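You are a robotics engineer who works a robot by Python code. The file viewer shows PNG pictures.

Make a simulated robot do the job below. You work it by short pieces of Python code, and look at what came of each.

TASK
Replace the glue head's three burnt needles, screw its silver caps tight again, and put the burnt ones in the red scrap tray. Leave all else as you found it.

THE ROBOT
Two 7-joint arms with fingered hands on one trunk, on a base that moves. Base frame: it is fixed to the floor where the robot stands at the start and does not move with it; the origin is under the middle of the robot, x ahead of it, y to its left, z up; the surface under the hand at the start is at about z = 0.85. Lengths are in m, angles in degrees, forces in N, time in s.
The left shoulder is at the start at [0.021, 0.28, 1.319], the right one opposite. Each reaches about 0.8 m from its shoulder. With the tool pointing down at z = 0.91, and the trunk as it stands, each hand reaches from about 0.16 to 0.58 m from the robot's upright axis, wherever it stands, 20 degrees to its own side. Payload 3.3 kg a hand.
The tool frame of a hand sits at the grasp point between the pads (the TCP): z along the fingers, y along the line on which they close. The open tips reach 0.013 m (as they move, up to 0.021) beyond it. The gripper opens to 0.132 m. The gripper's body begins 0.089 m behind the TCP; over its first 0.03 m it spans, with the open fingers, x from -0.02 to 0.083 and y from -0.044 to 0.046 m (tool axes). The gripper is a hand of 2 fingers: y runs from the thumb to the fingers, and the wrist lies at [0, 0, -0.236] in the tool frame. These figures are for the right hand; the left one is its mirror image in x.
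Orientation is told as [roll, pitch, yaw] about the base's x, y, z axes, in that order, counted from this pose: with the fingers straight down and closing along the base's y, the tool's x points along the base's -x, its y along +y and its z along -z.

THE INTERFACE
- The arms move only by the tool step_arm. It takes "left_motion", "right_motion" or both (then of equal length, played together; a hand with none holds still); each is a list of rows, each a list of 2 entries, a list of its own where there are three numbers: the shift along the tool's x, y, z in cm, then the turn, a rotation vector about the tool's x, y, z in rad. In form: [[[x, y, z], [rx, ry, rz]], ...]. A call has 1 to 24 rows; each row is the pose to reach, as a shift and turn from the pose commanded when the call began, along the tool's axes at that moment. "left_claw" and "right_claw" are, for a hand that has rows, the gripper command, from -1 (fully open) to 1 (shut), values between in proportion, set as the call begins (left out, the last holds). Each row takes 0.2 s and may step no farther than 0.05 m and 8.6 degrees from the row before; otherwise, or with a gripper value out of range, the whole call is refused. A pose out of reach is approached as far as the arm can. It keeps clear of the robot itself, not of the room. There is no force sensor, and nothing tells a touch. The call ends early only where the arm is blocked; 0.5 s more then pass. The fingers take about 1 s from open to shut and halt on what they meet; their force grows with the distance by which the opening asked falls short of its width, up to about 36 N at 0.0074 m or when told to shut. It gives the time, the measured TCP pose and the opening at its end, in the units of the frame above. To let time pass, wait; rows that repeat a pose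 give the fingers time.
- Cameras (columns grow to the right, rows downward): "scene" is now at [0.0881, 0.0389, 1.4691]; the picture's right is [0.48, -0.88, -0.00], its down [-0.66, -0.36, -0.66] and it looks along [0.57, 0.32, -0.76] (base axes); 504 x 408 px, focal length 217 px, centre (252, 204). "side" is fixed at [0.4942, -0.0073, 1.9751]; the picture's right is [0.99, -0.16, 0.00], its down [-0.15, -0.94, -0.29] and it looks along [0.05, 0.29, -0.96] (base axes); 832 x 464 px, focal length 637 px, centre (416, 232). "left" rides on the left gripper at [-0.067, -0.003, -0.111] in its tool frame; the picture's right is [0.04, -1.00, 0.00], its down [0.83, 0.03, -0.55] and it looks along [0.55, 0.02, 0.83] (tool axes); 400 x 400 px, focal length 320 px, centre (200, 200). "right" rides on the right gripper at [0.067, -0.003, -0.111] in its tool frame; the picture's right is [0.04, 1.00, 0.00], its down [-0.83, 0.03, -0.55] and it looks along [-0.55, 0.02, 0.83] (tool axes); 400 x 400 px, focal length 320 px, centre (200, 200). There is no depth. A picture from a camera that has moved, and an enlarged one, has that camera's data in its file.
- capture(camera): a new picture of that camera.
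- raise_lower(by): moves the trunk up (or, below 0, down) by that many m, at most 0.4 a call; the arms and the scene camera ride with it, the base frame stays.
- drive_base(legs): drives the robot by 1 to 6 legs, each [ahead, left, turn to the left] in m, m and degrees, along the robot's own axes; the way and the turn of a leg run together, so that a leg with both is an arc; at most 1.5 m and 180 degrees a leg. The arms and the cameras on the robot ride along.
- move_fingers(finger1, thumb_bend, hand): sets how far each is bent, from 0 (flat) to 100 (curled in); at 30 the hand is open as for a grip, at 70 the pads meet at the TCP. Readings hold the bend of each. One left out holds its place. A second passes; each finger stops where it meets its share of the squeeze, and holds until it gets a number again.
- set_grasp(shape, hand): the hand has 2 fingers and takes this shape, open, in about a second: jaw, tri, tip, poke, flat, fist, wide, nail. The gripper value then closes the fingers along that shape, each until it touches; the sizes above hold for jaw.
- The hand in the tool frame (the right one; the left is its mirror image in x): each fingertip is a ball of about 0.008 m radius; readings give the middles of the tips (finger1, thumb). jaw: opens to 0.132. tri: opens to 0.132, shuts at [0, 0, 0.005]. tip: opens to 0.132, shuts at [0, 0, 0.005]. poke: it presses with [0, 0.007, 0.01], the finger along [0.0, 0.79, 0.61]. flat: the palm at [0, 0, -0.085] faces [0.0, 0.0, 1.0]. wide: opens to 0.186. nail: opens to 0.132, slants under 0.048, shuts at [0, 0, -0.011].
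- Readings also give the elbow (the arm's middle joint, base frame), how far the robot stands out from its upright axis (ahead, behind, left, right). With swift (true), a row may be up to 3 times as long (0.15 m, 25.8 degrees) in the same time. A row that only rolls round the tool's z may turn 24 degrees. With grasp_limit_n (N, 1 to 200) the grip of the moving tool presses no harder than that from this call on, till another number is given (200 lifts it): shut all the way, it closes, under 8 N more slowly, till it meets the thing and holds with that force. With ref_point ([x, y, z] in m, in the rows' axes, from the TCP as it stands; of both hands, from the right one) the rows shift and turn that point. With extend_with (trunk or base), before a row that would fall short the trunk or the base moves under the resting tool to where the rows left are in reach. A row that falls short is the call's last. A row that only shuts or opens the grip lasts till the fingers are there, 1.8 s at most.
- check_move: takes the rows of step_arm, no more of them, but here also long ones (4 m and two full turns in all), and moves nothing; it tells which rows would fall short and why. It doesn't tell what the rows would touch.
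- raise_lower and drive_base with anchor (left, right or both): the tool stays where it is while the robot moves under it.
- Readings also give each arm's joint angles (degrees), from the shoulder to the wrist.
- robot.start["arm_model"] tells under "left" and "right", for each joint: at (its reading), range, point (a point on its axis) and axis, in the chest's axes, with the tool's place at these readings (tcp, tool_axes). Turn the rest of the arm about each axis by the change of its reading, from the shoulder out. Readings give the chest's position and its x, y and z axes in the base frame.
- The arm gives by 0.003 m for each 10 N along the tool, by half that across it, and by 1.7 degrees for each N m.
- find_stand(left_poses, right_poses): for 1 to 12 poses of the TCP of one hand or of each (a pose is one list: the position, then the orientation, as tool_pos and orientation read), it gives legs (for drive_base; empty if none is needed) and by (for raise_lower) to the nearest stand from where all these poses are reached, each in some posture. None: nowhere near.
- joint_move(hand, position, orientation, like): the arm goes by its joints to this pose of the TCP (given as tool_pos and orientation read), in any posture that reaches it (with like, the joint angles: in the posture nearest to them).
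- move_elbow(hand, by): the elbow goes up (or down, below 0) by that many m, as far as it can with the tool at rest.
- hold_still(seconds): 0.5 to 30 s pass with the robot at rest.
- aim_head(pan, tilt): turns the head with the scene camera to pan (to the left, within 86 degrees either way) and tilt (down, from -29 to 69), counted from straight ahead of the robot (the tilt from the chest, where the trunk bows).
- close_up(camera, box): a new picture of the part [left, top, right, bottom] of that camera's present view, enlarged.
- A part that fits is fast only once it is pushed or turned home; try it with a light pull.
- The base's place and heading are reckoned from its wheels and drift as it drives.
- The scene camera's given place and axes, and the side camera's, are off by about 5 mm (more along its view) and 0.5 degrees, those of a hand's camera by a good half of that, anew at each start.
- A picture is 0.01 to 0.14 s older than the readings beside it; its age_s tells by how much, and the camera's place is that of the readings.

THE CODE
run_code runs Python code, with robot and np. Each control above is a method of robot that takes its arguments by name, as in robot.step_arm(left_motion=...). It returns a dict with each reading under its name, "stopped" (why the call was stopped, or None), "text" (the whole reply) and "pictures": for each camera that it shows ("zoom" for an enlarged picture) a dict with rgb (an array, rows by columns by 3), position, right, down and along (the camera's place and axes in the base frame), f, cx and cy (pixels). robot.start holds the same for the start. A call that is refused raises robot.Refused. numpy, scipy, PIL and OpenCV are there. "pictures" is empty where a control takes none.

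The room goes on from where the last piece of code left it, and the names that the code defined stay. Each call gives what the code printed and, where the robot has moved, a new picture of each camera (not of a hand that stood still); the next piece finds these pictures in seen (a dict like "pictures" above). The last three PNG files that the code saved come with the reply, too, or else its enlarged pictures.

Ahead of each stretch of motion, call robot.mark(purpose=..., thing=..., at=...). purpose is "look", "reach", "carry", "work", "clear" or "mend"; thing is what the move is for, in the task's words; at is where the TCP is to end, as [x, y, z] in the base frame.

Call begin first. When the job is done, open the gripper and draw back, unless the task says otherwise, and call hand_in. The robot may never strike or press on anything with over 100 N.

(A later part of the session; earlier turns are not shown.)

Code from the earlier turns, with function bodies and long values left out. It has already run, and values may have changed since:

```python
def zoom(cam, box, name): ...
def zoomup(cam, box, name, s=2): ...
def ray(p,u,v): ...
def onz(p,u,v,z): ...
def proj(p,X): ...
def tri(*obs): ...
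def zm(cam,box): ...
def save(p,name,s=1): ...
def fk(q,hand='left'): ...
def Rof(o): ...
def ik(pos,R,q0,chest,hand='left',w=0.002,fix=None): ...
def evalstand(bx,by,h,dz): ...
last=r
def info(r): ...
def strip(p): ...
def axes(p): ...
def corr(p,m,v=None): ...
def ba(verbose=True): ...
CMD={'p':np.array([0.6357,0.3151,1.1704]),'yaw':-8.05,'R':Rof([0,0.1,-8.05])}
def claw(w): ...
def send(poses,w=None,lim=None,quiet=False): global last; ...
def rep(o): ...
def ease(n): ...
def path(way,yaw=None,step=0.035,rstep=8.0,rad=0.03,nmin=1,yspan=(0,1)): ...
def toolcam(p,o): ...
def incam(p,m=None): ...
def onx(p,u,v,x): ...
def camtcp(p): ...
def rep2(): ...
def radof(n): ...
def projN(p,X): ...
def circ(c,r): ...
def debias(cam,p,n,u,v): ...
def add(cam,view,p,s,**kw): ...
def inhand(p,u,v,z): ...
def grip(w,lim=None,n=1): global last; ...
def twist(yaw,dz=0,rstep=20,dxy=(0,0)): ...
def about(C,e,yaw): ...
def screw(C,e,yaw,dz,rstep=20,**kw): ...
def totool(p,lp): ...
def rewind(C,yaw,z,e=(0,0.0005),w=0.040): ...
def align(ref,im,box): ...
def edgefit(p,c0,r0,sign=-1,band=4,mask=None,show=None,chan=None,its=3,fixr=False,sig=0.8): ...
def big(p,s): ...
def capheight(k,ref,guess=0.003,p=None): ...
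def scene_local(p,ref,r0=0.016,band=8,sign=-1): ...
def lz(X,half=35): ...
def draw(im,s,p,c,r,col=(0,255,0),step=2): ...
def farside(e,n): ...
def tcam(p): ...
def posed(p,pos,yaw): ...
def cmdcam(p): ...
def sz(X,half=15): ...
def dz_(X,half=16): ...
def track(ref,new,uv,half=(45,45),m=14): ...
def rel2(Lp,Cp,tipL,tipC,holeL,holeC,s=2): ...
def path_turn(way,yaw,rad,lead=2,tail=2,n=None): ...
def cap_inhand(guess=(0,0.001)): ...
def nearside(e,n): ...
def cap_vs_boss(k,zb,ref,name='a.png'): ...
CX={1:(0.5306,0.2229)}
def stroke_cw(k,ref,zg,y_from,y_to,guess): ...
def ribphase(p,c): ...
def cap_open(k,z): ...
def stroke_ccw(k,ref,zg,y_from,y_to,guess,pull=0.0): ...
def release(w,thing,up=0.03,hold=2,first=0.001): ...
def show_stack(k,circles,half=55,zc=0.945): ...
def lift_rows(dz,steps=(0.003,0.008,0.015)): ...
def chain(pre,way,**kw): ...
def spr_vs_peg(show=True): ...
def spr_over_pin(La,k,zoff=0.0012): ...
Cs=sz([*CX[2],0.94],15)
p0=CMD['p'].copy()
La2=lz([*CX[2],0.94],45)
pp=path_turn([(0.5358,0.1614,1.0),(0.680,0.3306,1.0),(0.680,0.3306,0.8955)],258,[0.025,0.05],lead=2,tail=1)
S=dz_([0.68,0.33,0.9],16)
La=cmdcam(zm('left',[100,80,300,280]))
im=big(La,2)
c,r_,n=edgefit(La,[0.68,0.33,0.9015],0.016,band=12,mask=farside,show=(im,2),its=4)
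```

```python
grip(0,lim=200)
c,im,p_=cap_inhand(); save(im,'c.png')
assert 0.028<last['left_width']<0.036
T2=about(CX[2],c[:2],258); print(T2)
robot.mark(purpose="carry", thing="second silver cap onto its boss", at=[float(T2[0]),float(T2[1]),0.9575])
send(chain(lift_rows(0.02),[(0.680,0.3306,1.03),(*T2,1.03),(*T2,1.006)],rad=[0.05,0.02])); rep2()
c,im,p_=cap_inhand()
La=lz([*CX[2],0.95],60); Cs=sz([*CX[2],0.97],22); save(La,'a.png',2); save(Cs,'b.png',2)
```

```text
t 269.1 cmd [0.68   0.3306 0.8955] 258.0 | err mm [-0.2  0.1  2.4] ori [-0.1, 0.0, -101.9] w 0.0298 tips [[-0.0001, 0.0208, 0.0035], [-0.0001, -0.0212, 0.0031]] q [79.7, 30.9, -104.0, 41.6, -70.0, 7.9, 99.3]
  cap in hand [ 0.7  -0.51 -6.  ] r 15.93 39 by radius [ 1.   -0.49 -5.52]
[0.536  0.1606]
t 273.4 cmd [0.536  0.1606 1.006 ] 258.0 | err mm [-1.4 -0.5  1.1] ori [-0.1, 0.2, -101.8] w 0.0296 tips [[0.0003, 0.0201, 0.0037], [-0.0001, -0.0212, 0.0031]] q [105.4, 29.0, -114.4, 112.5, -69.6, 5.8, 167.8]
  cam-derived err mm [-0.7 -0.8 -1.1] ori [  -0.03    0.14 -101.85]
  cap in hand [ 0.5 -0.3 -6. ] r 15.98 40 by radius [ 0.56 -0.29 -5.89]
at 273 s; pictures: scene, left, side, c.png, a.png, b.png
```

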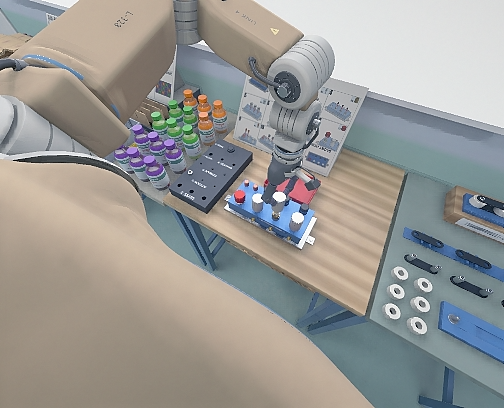

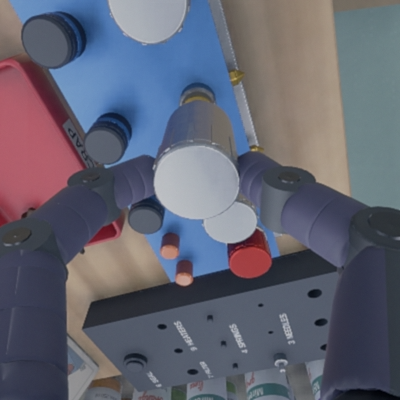

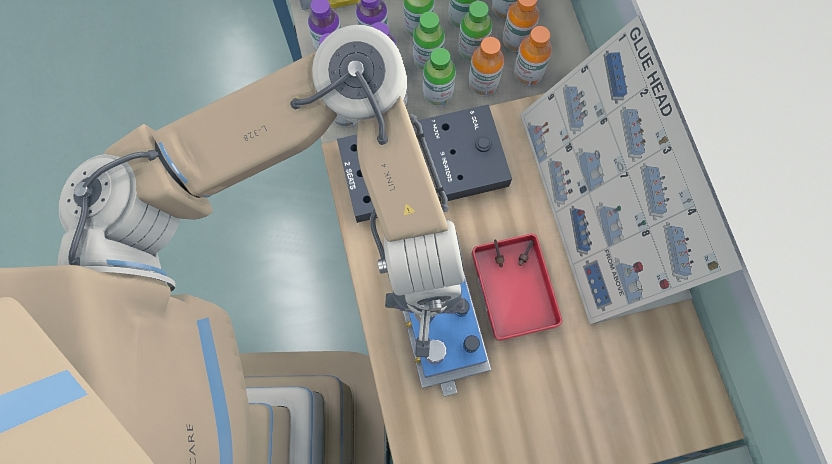

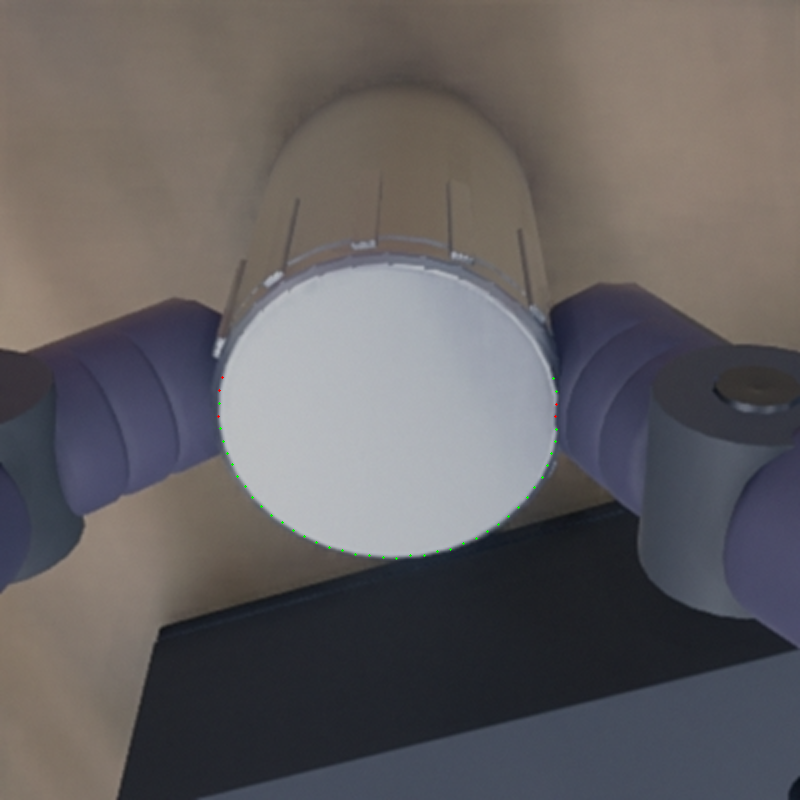

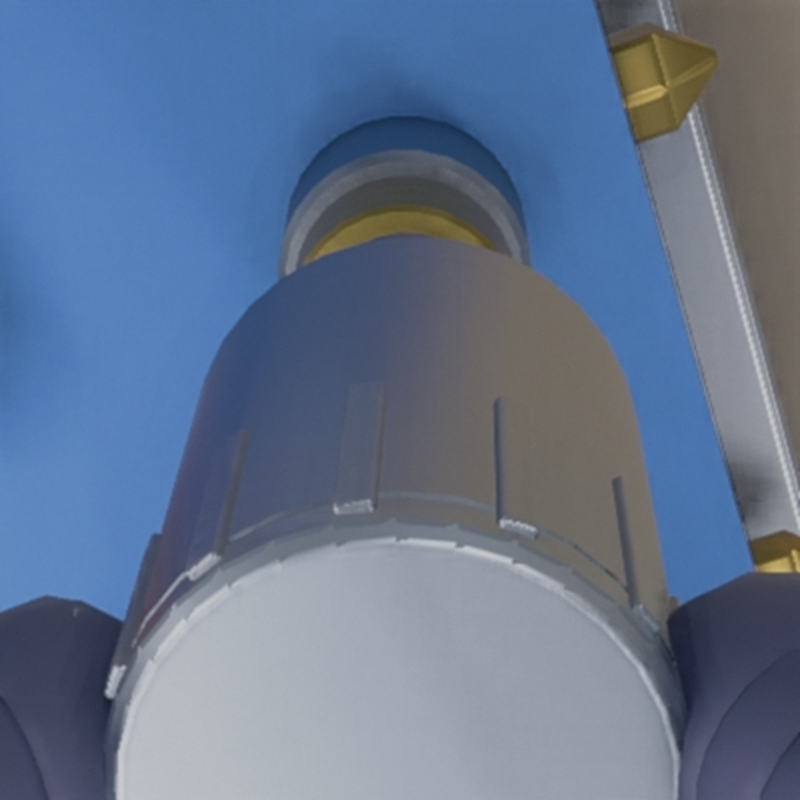

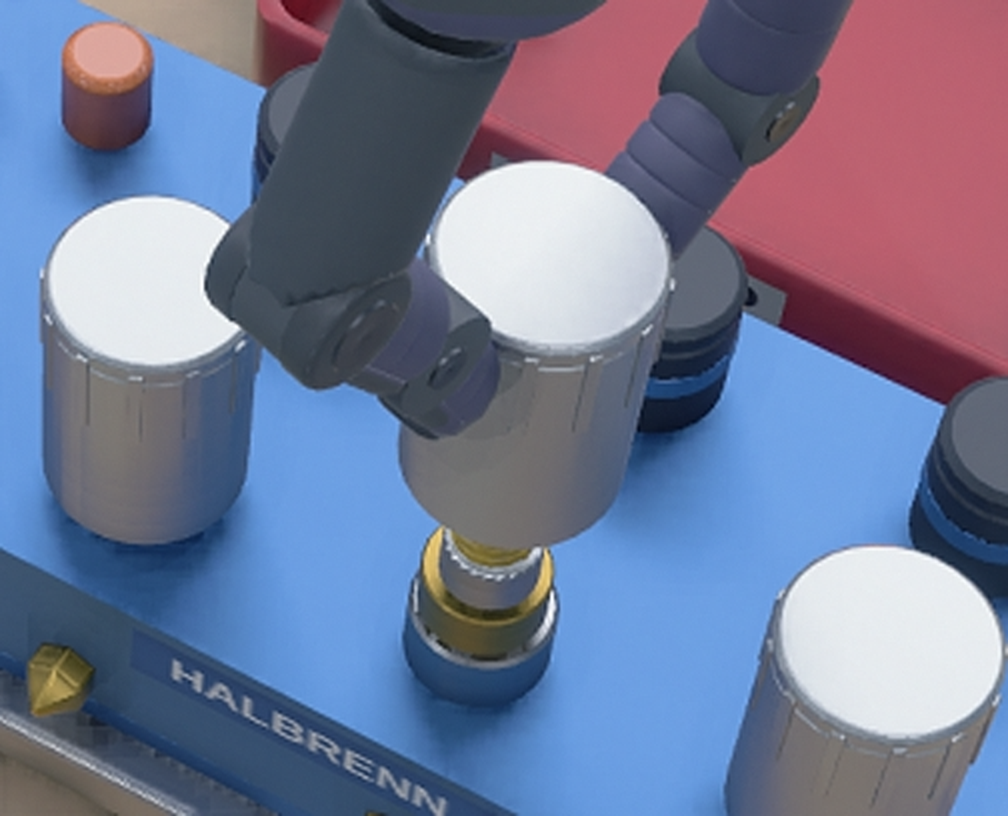

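```python
print(cap_vs_boss(2,CMD['p'][2]-0.0448,'cap3'))
```

```text
hand: mouth-boss [-0.41 -2.17] 21 9
scene: top-axis [-0.12 -0.23] 15.94 51 mouth-axis [-0.76 -0.02] 27
(array([-0.0004, -0.0022]), array([-0.0008, -0.    ]))
at 273 s; pictures: a.png, b.png
```

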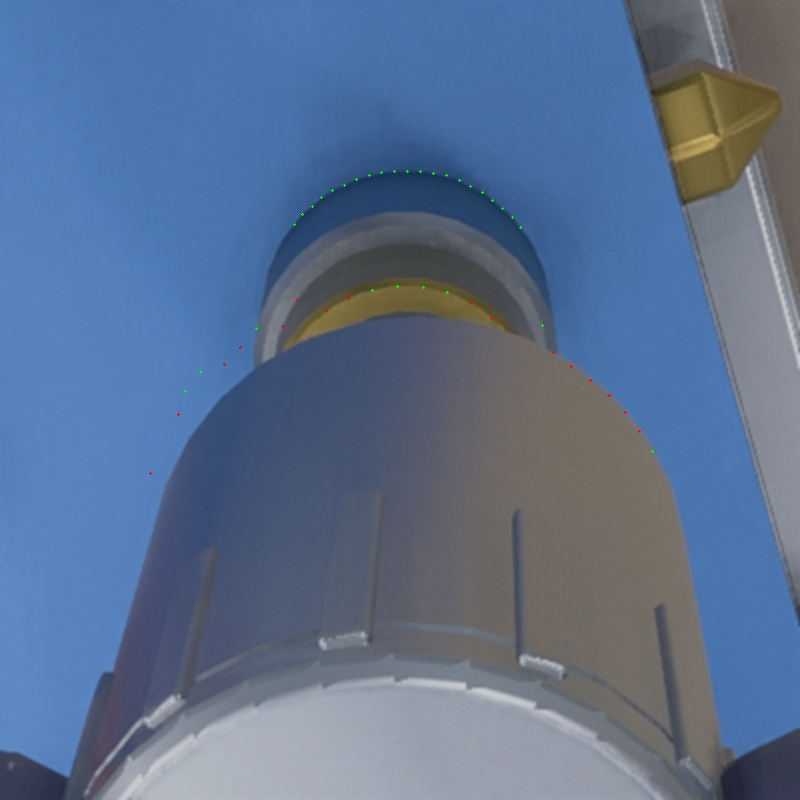

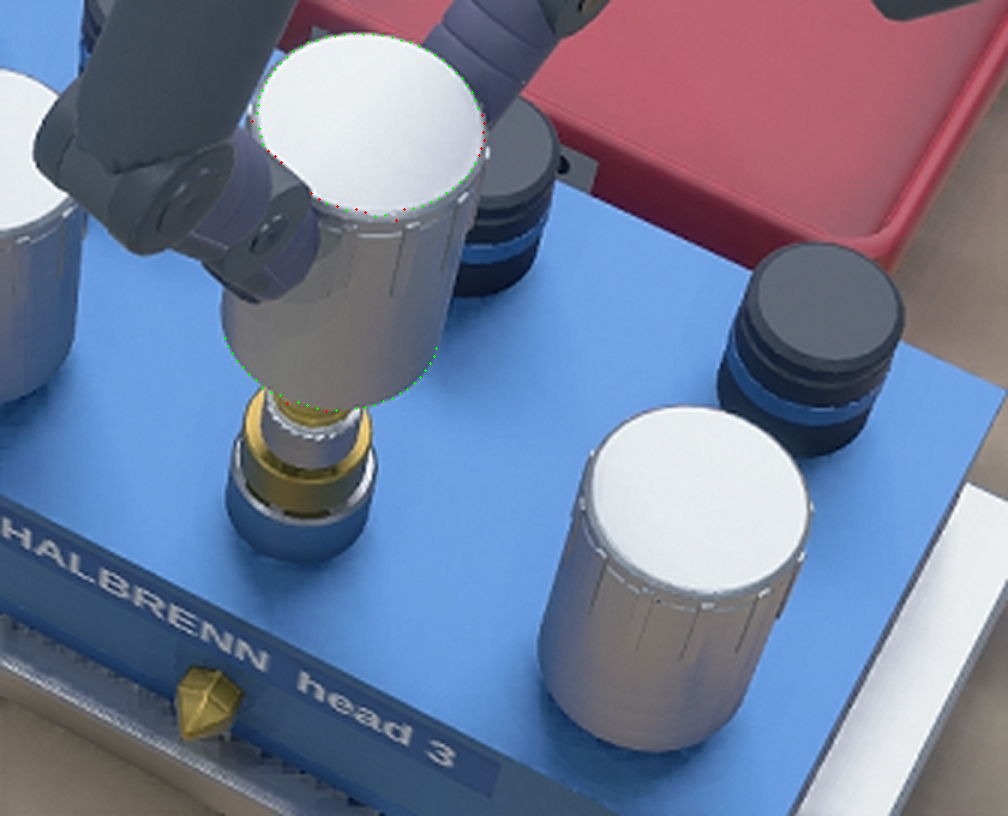

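```python
T2=T2+[0.0006,0.0]
send(path([(*T2,0.974)],step=0.01)); rep2()
print(cap_vs_boss(2,CMD['p'][2]-0.044,'cap3'))
```

```text
t 274.8 cmd [0.5366 0.1606 0.974 ] 258.0 | err mm [-0.   0.8  2.2] ori [0.2, -0.1, -101.9] w 0.0296 tips [[0.0003, 0.0201, 0.0037], [-0.0001, -0.0212, 0.0031]] q [100.8, 28.5, -115.9, 109.9, -67.2, 1.5, 165.8]
  cam-derived err mm [-0.8 -1.6  1.9] ori [   0.05   -0.02 -101.93]
hand: mouth-boss [ 0.86 -0.91] 20 20
scene: top-axis [ 1.5  -0.49] 15.84 56 mouth-axis [ 0.85 -0.42] 28
(array([ 0.0009, -0.0009]), array([ 0.0008, -0.0004]))
at 275 s; pictures: scene, left, side, a.png, b.png
```

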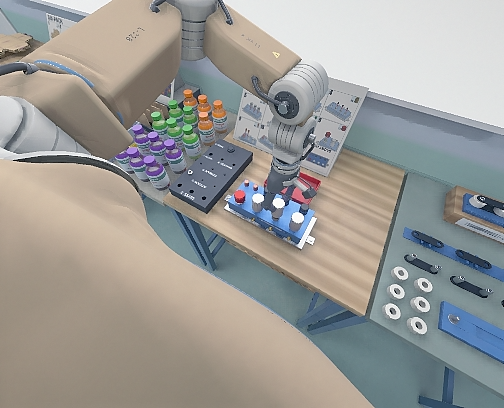

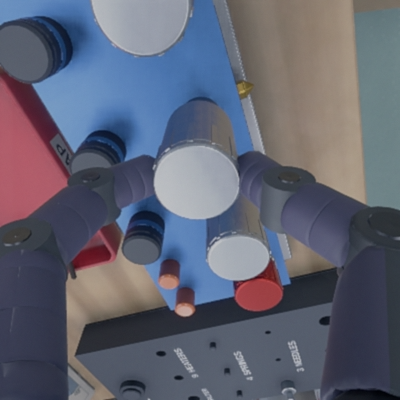

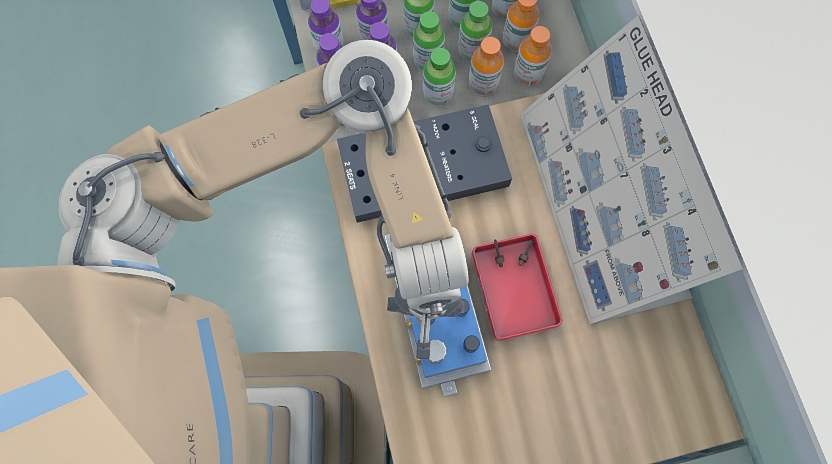

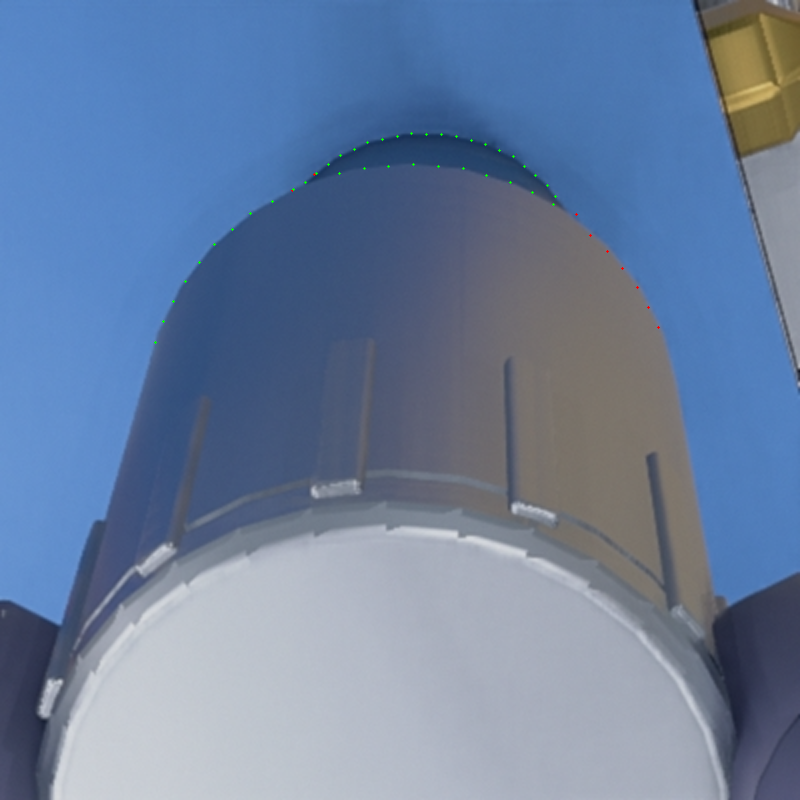

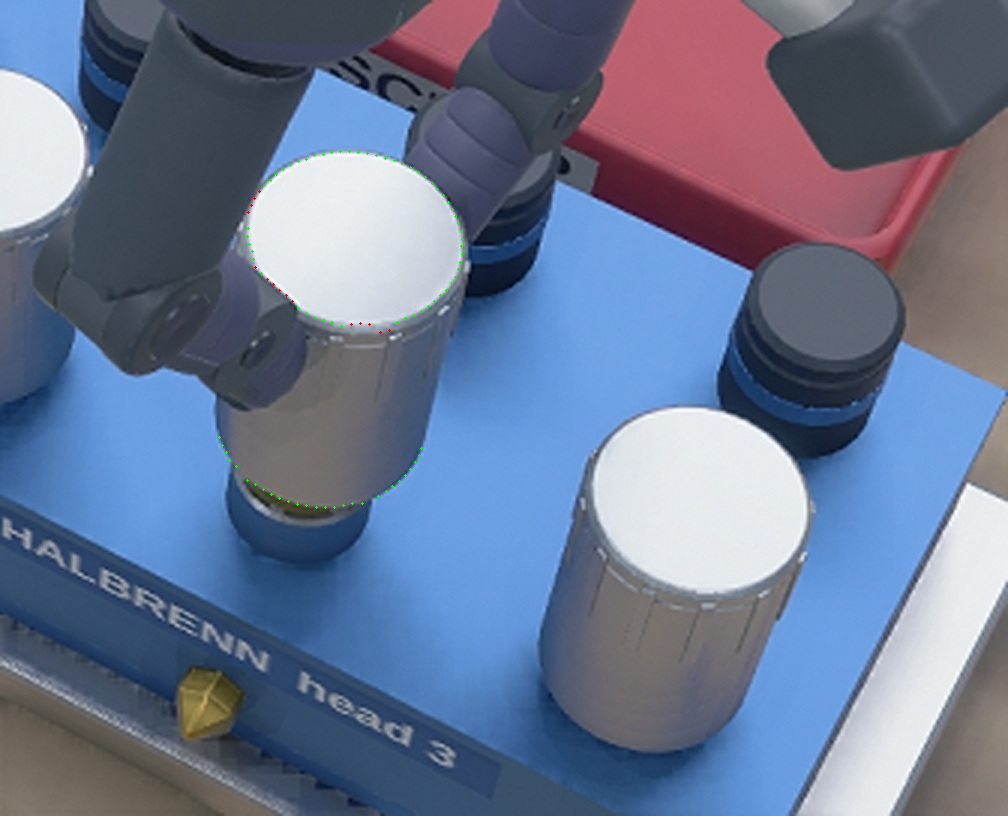

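```python
T2=T2+[-0.0005,0.0007]
send([((*T2,0.972),258),((*T2,0.968),258),((*T2,0.9635),258),((*T2,0.960),258),((*T2,0.9575),258)]); rep2()
c,im,p_=cap_inhand()
h=capheight('cap2','cap3',0.006)
La=lz([*CX[2],0.93],60); Cs=sz([*CX[2],0.94],22); save(La,'a.png',2); save(Cs,'b.png',2)
```

```text
t 276.1 cmd [0.5361 0.1613 0.9575] 258 | err mm [ 0.2 -0.1  3.2] ori [0.2, -0.1, -101.9] w 0.0295 tips [[0.0003, 0.0201, 0.0037], [-0.0001, -0.0212, 0.0031]] q [98.4, 28.2, -116.6, 108.6, -66.1, -0.5, 164.8]
  cam-derived err mm [-0.3 -1.1  2.8] ori [   0.16   -0.01 -101.89]
  cap in hand [ 0.74 -0.65 -6.  ] r 16.05 37 by radius [ 0.57 -0.66 -6.29]
   cap2 rise mm [-0.14  0.31  6.09] r 15.97 16.0 63 69
at 276 s; pictures: scene, left, side, a.png, b.png
```

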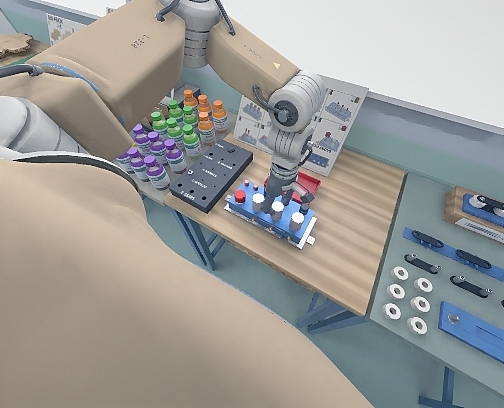

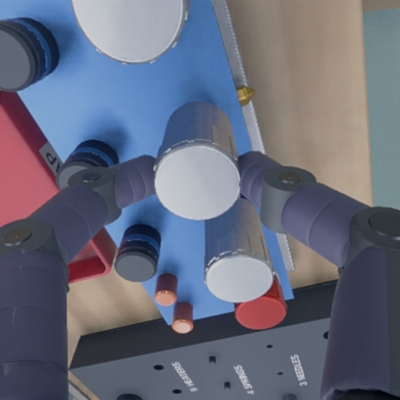

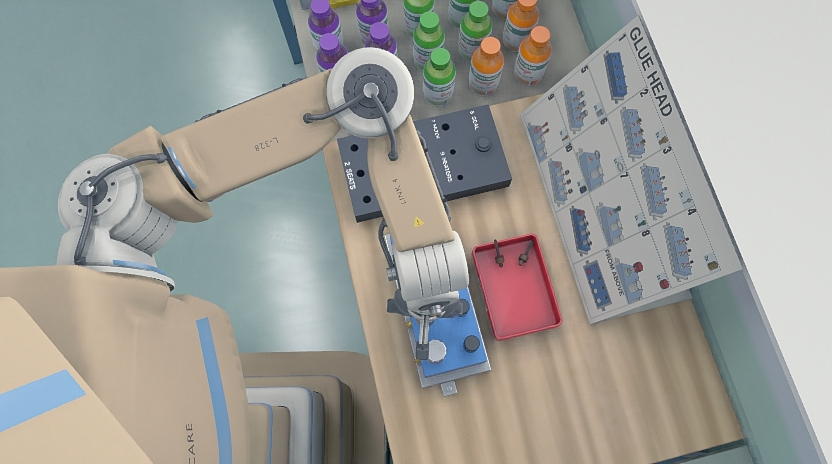

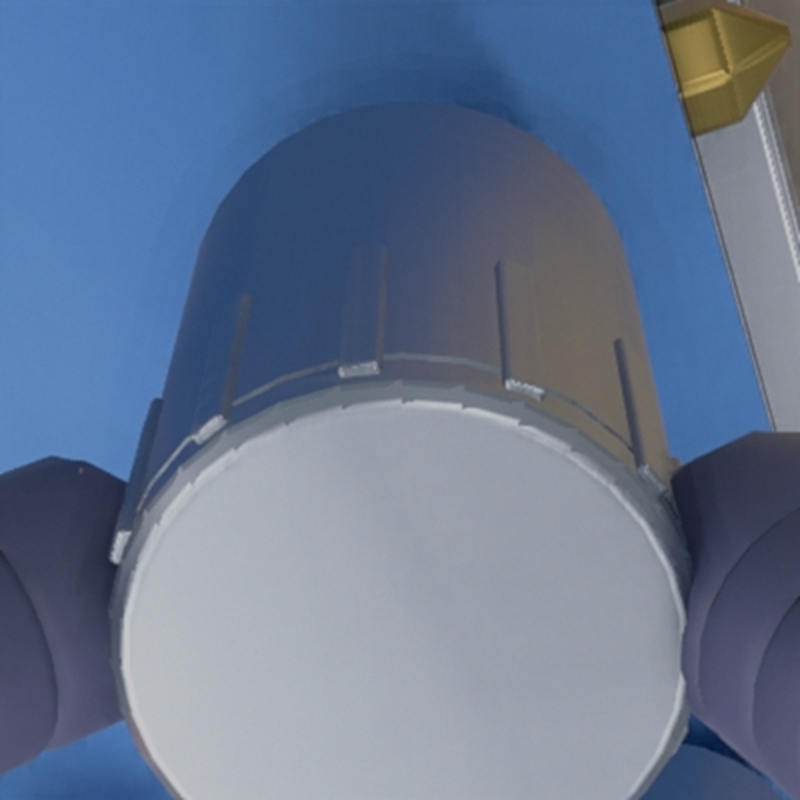

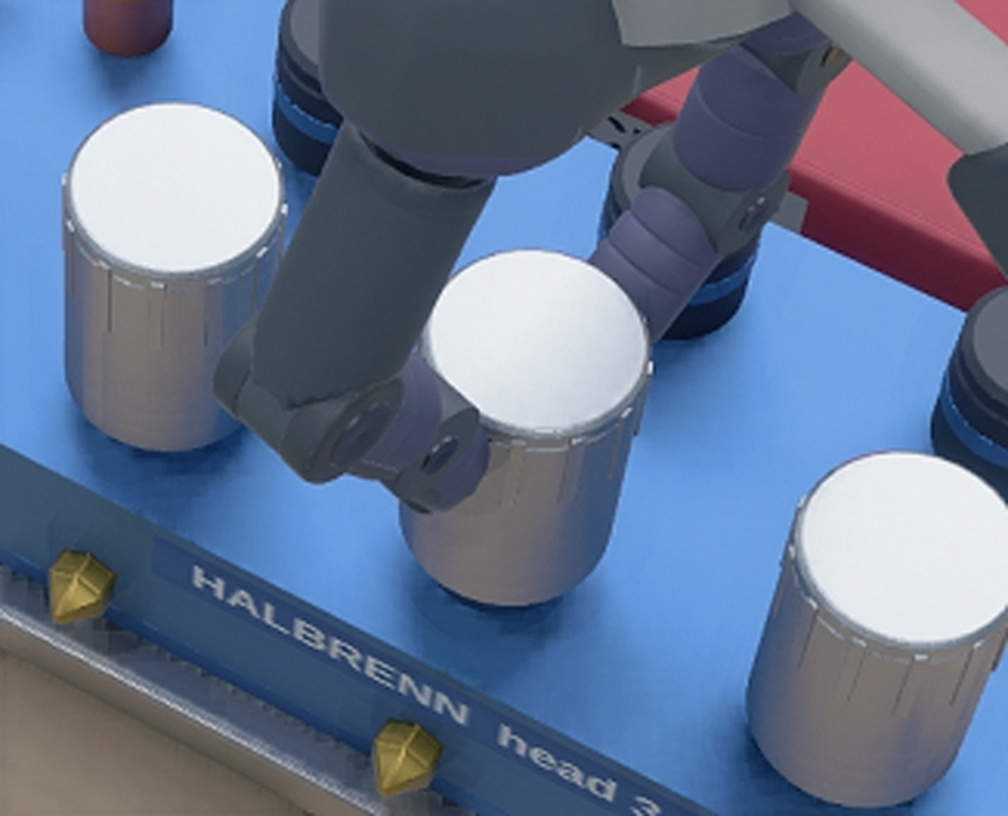

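```python
robot.mark(purpose="work", thing="screw the second silver cap tight", at=[0.5357,0.1614,0.9545])
screw(CX[2],(0.0005,-0.0002),-72,-0.0015,rstep=23); rep2()
c,im,p_=cap_inhand()
h=capheight('cap2','cap3',0.004)
save(im,'a.png')
```

```text
t 280.2 cmd [0.536 0.161 0.956] -72.0 | err mm [0.1 0.3 3. ] ori [0.2, 0.1, -71.9] w 0.0296 tips [[0.0003, 0.0201, 0.0037], [-0.0001, -0.0212, 0.0031]] q [106.4, 23.4, -129.7, 110.1, -54.3, 2.9, -161.6]
  cam-derived err mm [0.3 0.7 1.4] ori [  0.33   0.12 -71.96]
  cap in hand [ 0.88 -0.55 -6.  ] r 15.94 42 by radius [ 1.13 -0.53 -5.59]
   cap2 rise mm [-0.05  0.12  4.6 ] r 15.94 15.98 27 72
at 280 s; pictures: scene, left, side, a.png
```

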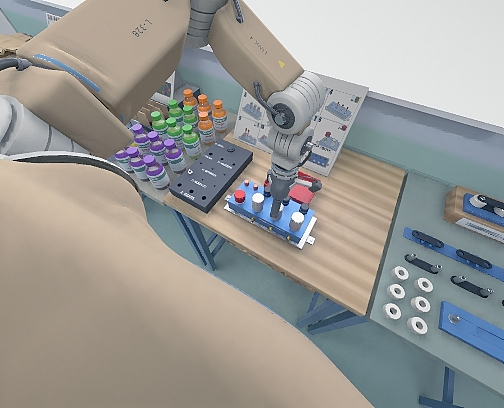

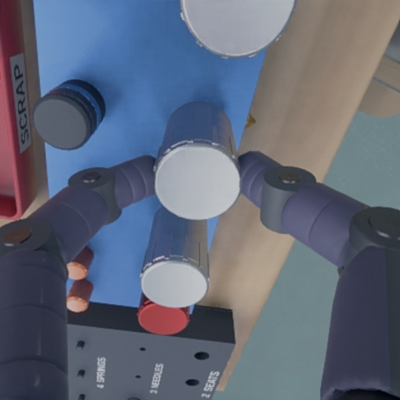

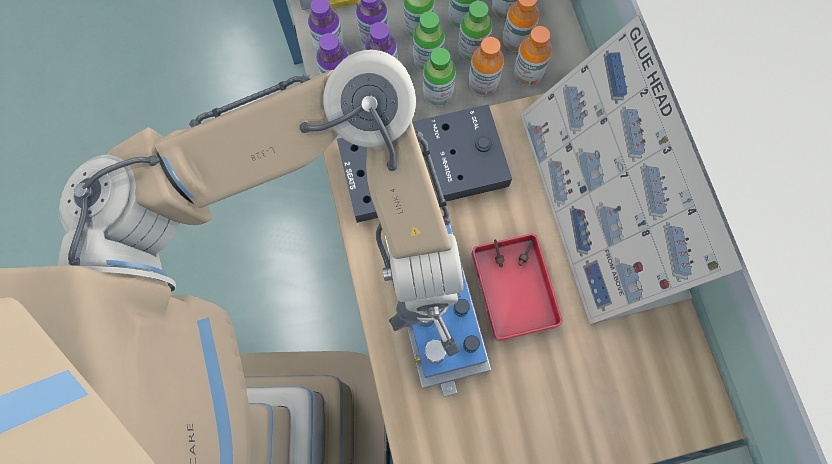

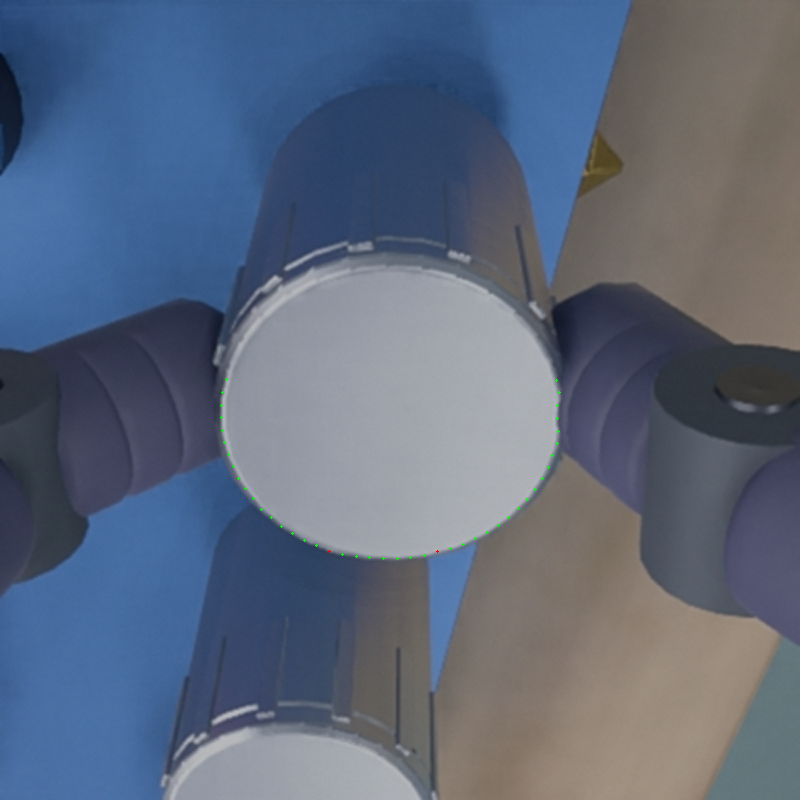

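```python
h,pa,pb=stroke_cw(2,'cap3',0.9570,258,-72,0.0042)
print(h)
save(np.hstack([pa['rgb'],pb['rgb']]),'a.png',1.5)
capheight('cap2','cap3',0.0025)
```

```text
t 285.4 cmd [0.5351 0.1612 0.957 ] 258.0 | err mm [-0.   1.1  1.4] ori [-0.4, 0.0, -101.7] w 0.0401 tips [[0.0009, 0.027, 0.0051], [-0.0002, -0.028, 0.0054]] q [91.3, 30.3, -106.3, 107.1, -74.6, -3.6, 162.3]
   cap2 rise mm [-0.14  0.32  4.19] r 16.0 16.01 69 71
t 286.5 cmd [0.5351 0.1612 0.957 ] 258.0 | err mm [-0.1  0.6  0.7] ori [-0.3, 0.0, -102.1] w 0.0295 tips [[0.0001, 0.0213, 0.0043], [-0.0009, -0.0198, 0.0045]] q [91.3, 30.3, -106.4, 107.2, -74.5, -3.8, 162.0]
  cap in hand [ 1.27  0.5  -6.  ] r 16.17 43 by radius [ 0.6   0.46 -7.1 ]
t 290.7 cmd [0.5351 0.1608 0.9552] -72.0 | err mm [ 0.3 -0.6  0.8] ori [-0.1, 0.1, -72.1] w 0.0293 tips [[0.0001, 0.0213, 0.0043], [-0.0009, -0.0198, 0.0045]] q [105.1, 23.8, -128.6, 109.5, -55.3, 2.5, -162.3]
  cam-derived err mm [ 0.7 -0.   0.4] ori [  0.06   0.27 -72.15]
  cap in hand [ 1.19  0.6  -6.  ] r 16.12 42 by radius [ 0.72  0.57 -6.77]
0.004194344895494084
   cap2 rise mm [-0.14  0.32  2.97] r 16.08 15.98 26 72
at 291 s; pictures: scene, side, a.png
```

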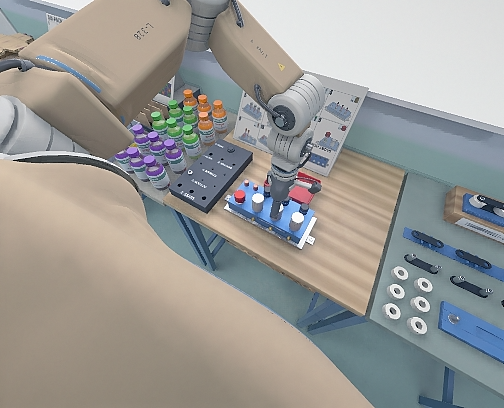

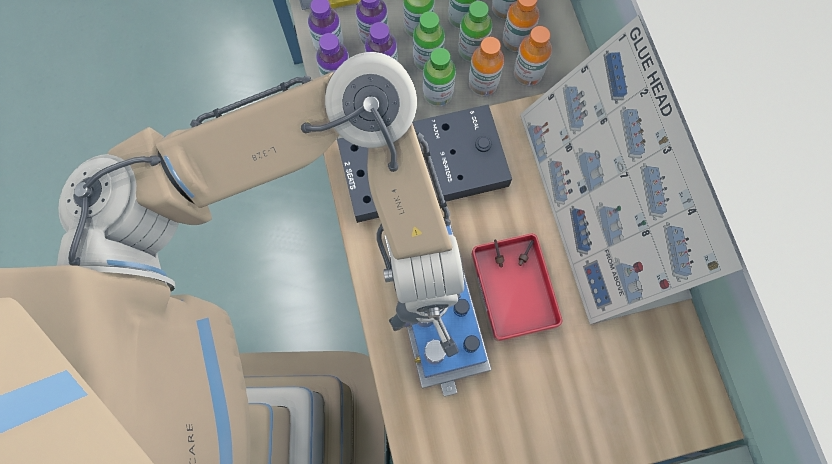

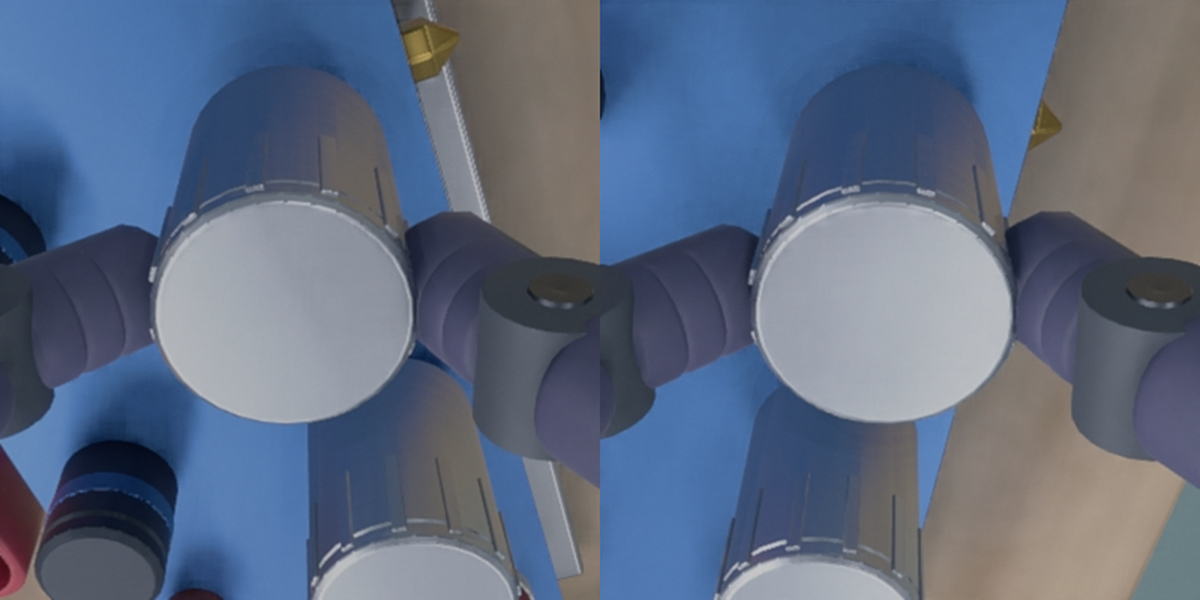

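```python
h,pa,pb=stroke_cw(2,'cap3',0.9555,258,-72,0.0024)
print(h)
save(np.hstack([pa['rgb'],pb['rgb']]),'a.png',1.5)
```

```text
t 296.0 cmd [0.5351 0.1612 0.9555] 258.0 | err mm [0.3 1.6 0.9] ori [-0.2, 0.2, -101.8] w 0.0412 tips [[0.0004, 0.0282, 0.0052], [0.0004, -0.0287, 0.0042]] q [93.7, 29.6, -109.7, 107.6, -72.1, -2.6, 163.2]
   cap2 rise mm [-0.13  0.3   2.38] r 15.99 16.0 70 70
t 297.3 cmd [0.5351 0.1612 0.9555] 258.0 | err mm [ 0.5 -0.5  1.5] ori [-0.1, 0.2, -102.1] w 0.0303 tips [[0.0002, 0.0224, 0.0041], [0.0, -0.0211, 0.0031]] q [93.6, 29.6, -109.8, 107.7, -72.0, -2.8, 163.0]
  cap in hand [ 0.67  0.37 -6.  ] r 16.08 44 by radius [ 0.37  0.35 -6.5 ]
t 301.5 cmd [0.5351 0.1608 0.9537] -72.0 | err mm [-0.5 -0.6  1.6] ori [0.1, 0.1, -71.9] w 0.0302 tips [[0.0002, 0.0224, 0.0041], [0.0, -0.0198, 0.0031]] q [105.8, 22.7, -131.0, 109.7, -52.8, 2.3, -161.4]
  cam-derived err mm [-0.5 -0.3 -0.4] ori [  0.11   0.15 -71.95]
  cap in hand [ 0.82  0.86 -6.  ] r 16.0 42 by radius [ 0.81  0.86 -6.02]
0.0023808024586624565
at 301 s; pictures: scene, side, a.png
```

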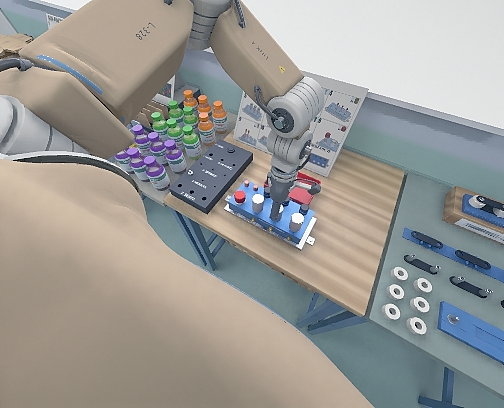

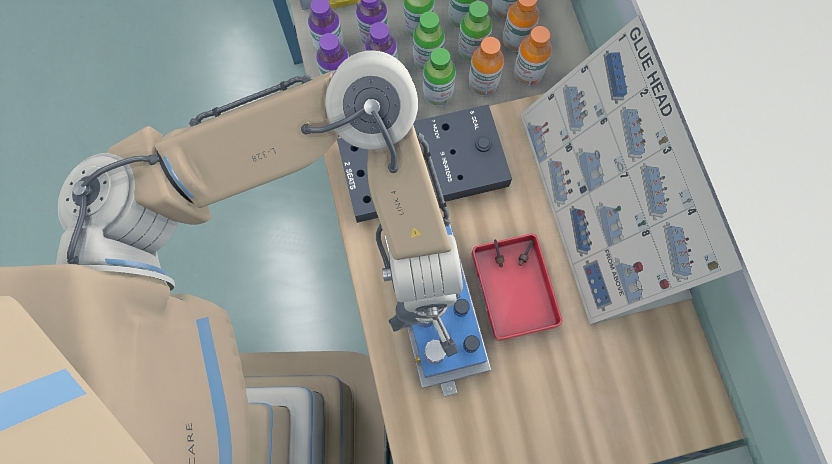

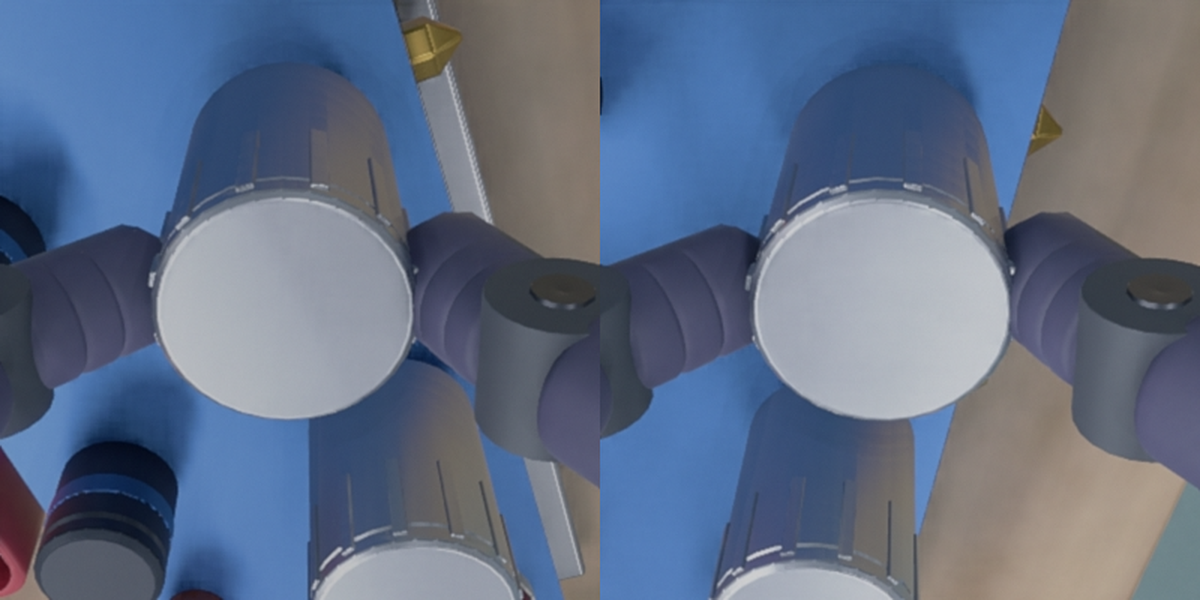

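```python
rewind(CX[2],60,0.9545,e=(0.0003,0.0005))
h=capheight('cap2','cap3',0.0006); h1=capheight('cap2','cap1',0.0006)
c,im=cap_open(2,0.960); save(im,'a.png')
```

```text
t 304.6 cmd [0.5363 0.1614 0.9545] 60.0 | err mm [ 0.3 -0.8  1.8] ori [-0.1, -0.3, 60.1] w 0.039 tips [[0.0003, 0.0275, 0.0061], [0.0002, -0.0285, 0.0046]] q [97.7, 27.9, -116.6, 108.3, -66.2, -1.2, -33.3]
   cap2 rise mm [-0.16  0.36  0.64] r 15.99 16.0 71 69
   cap2 rise mm [ 0.15 -0.34  0.74] r 15.99 15.97 71 48
cap at [0.536  0.1616 0.96  ] 15.66 43 rel [-0.32  0.17  5.5 ]
at 305 s; pictures: scene, left, side, a.png
```

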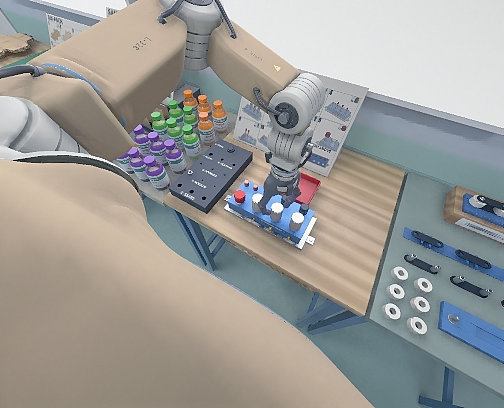

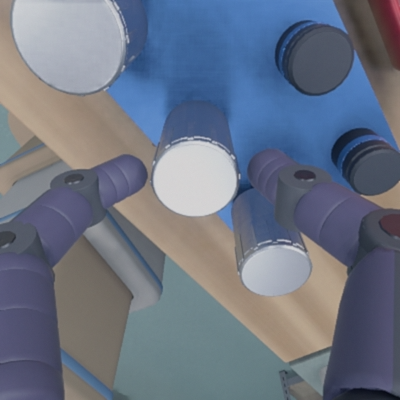

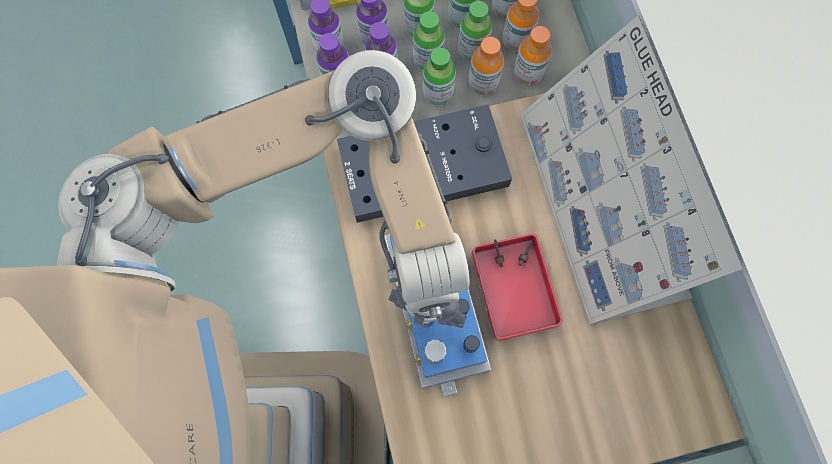

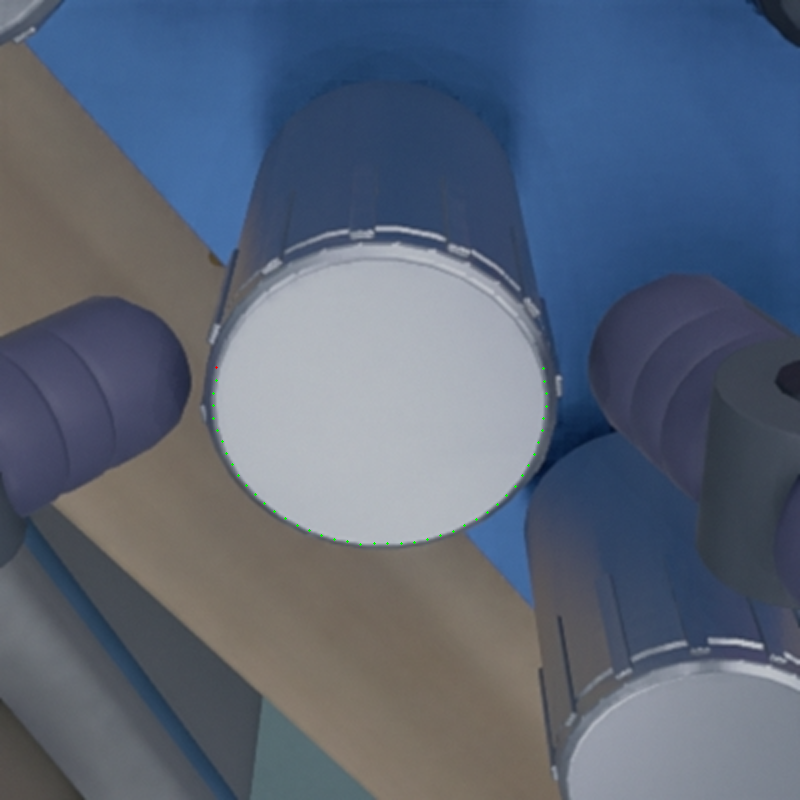

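```python
grip(0,lim=200)
c,im,pa=cap_inhand()
screw(CX[2],(0.0004,0.0008),-70,-0.0006,rstep=16); rep2()
c,im2,pb=cap_inhand()
capheight('cap2','cap3',0.0)
save(np.hstack([pa['rgb'],pb['rgb']]),'a.png',1.5)
```

```text
t 306.3 cmd [0.5363 0.1614 0.9545] 60.0 | err mm [ 0.8 -1.2  1. ] ori [0.2, 0.1, 60.2] w 0.0272 tips [[0.0, 0.0217, 0.0047], [-0.0007, -0.0206, 0.0037]] q [97.6, 28.0, -116.6, 108.0, -66.0, -0.9, -33.5]
  cap in hand [-0.13  0.46 -6.  ] r 15.74 40 by radius [ 0.91  0.53 -4.26]
t 308.8 cmd [0.5351 0.1608 0.9539] -70.0 | err mm [ 2.5 -5.5  1.8] ori [0.4, -0.4, -69.1] w 0.0267 tips [[0.0001, 0.0201, 0.0051], [-0.0007, -0.0206, 0.0037]] q [106.2, 22.4, -131.0, 109.8, -52.4, 2.2, -158.2]
  cam-derived err mm [ 3.3 -6.2  1.4] ori [  0.56  -0.26 -69.21]
  cap in hand [ 6.23  0.16 -6.  ] r 15.61 14 by radius [ 7.94  0.26 -3.4 ]
   cap2 rise mm [ 0.16 -0.37 -0.04] r 16.73 16.0 31 72
at 309 s; pictures: scene, left, side, a.png
```

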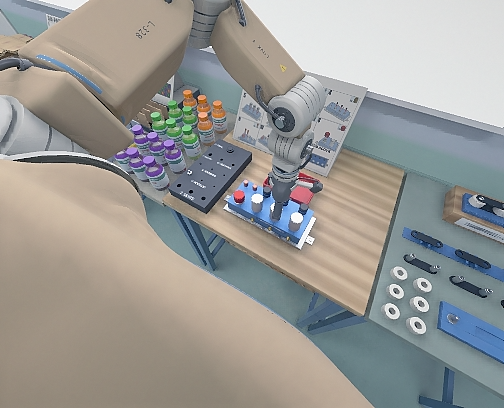

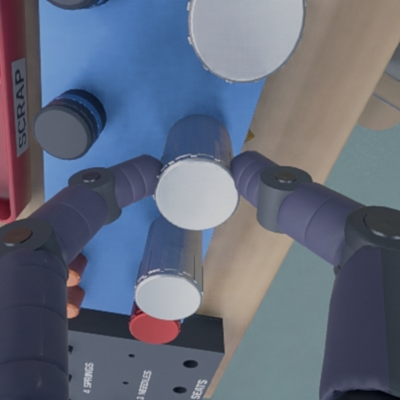

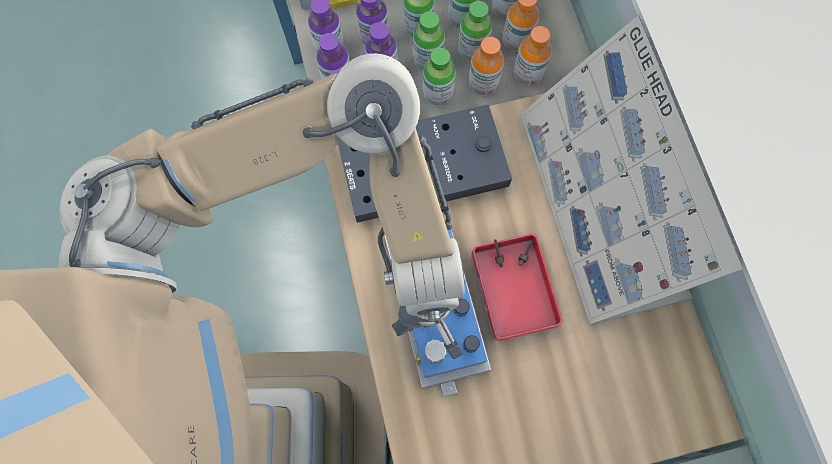

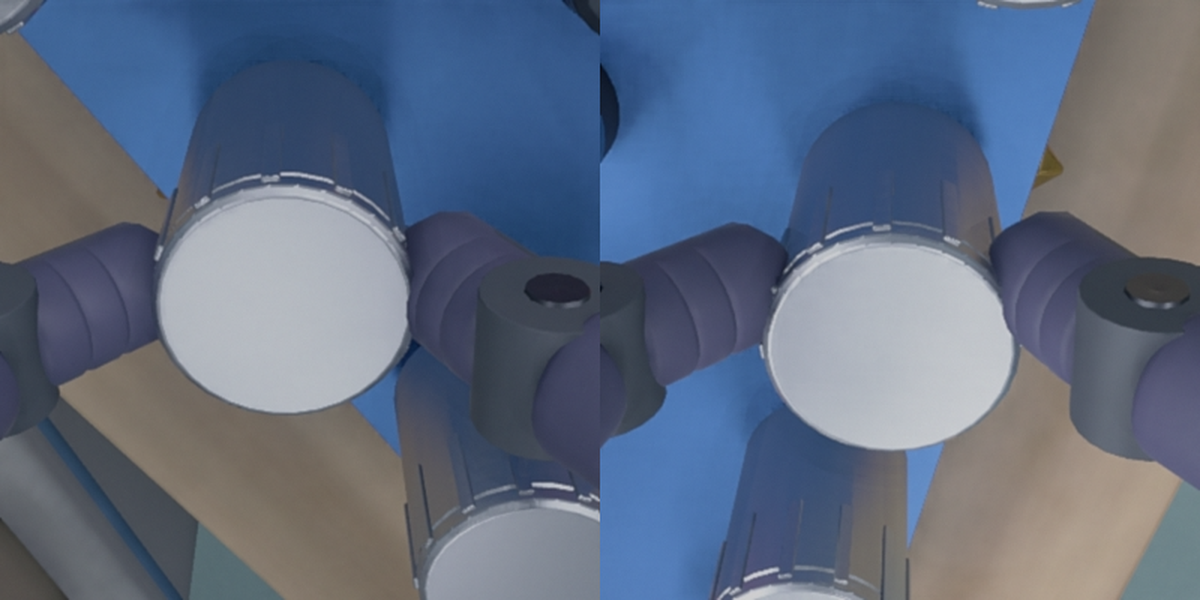

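```python
robot.mark(purpose="clear", thing="second silver cap", at=[0.5351,0.1608,0.98])
p0=CMD['p'].copy()
send([(p0+[0,0,0.0005],-70),(p0+[0,0,0.001],-70),(p0+[0,0,0.007],-70),(p0+[0,0,0.019],-70)],w=0.046)
T3=about(CX[3],(-0.0003,0.0005),-75)
robot.mark(purpose="reach", thing="third silver cap", at=[float(T3[0]),float(T3[1]),0.9545])
send(path([(p0[0],p0[1],0.988),(*T3,0.988),(*T3,0.9545)],yaw=-75,rad=[0.012,0.018],step=0.02)); rep2()
capheight('cap2','cap1',0.0)
c,im=cap_open(3,0.9594); save(im,'a.png')
```

```text
t 311.1 cmd [0.5351 0.1608 0.9729] -70 | err mm [-1.9  1.4  1.9] ori [0.3, 0.1, -69.7] w 0.0476 tips [[0.0, 0.0309, 0.0048], [0.0002, -0.0316, 0.004]] q [109.3, 23.6, -130.2, 111.8, -54.3, 4.7, -158.2]
t 312.9 cmd [0.5404 0.1001 0.9545] -75.0 | err mm [-0.   0.4  1.8] ori [0.1, 0.0, -74.7] w 0.0472 tips [[0.0, 0.0309, 0.0048], [0.0002, -0.0316, 0.004]] q [104.3, 12.2, -127.7, 102.0, -53.6, 6.4, -159.6]
  cam-derived err mm [-0.4  0.   0. ] ori [  0.18   0.19 -74.82]
   cap2 rise mm [ 0.11 -0.24  0.13] r 16.02 16.04 72 71
cap at [0.5407 0.0996 0.9594] 16.03 44 rel [ 0.26 -0.5   4.9 ]
at 313 s; pictures: scene, left, side, a.png
```

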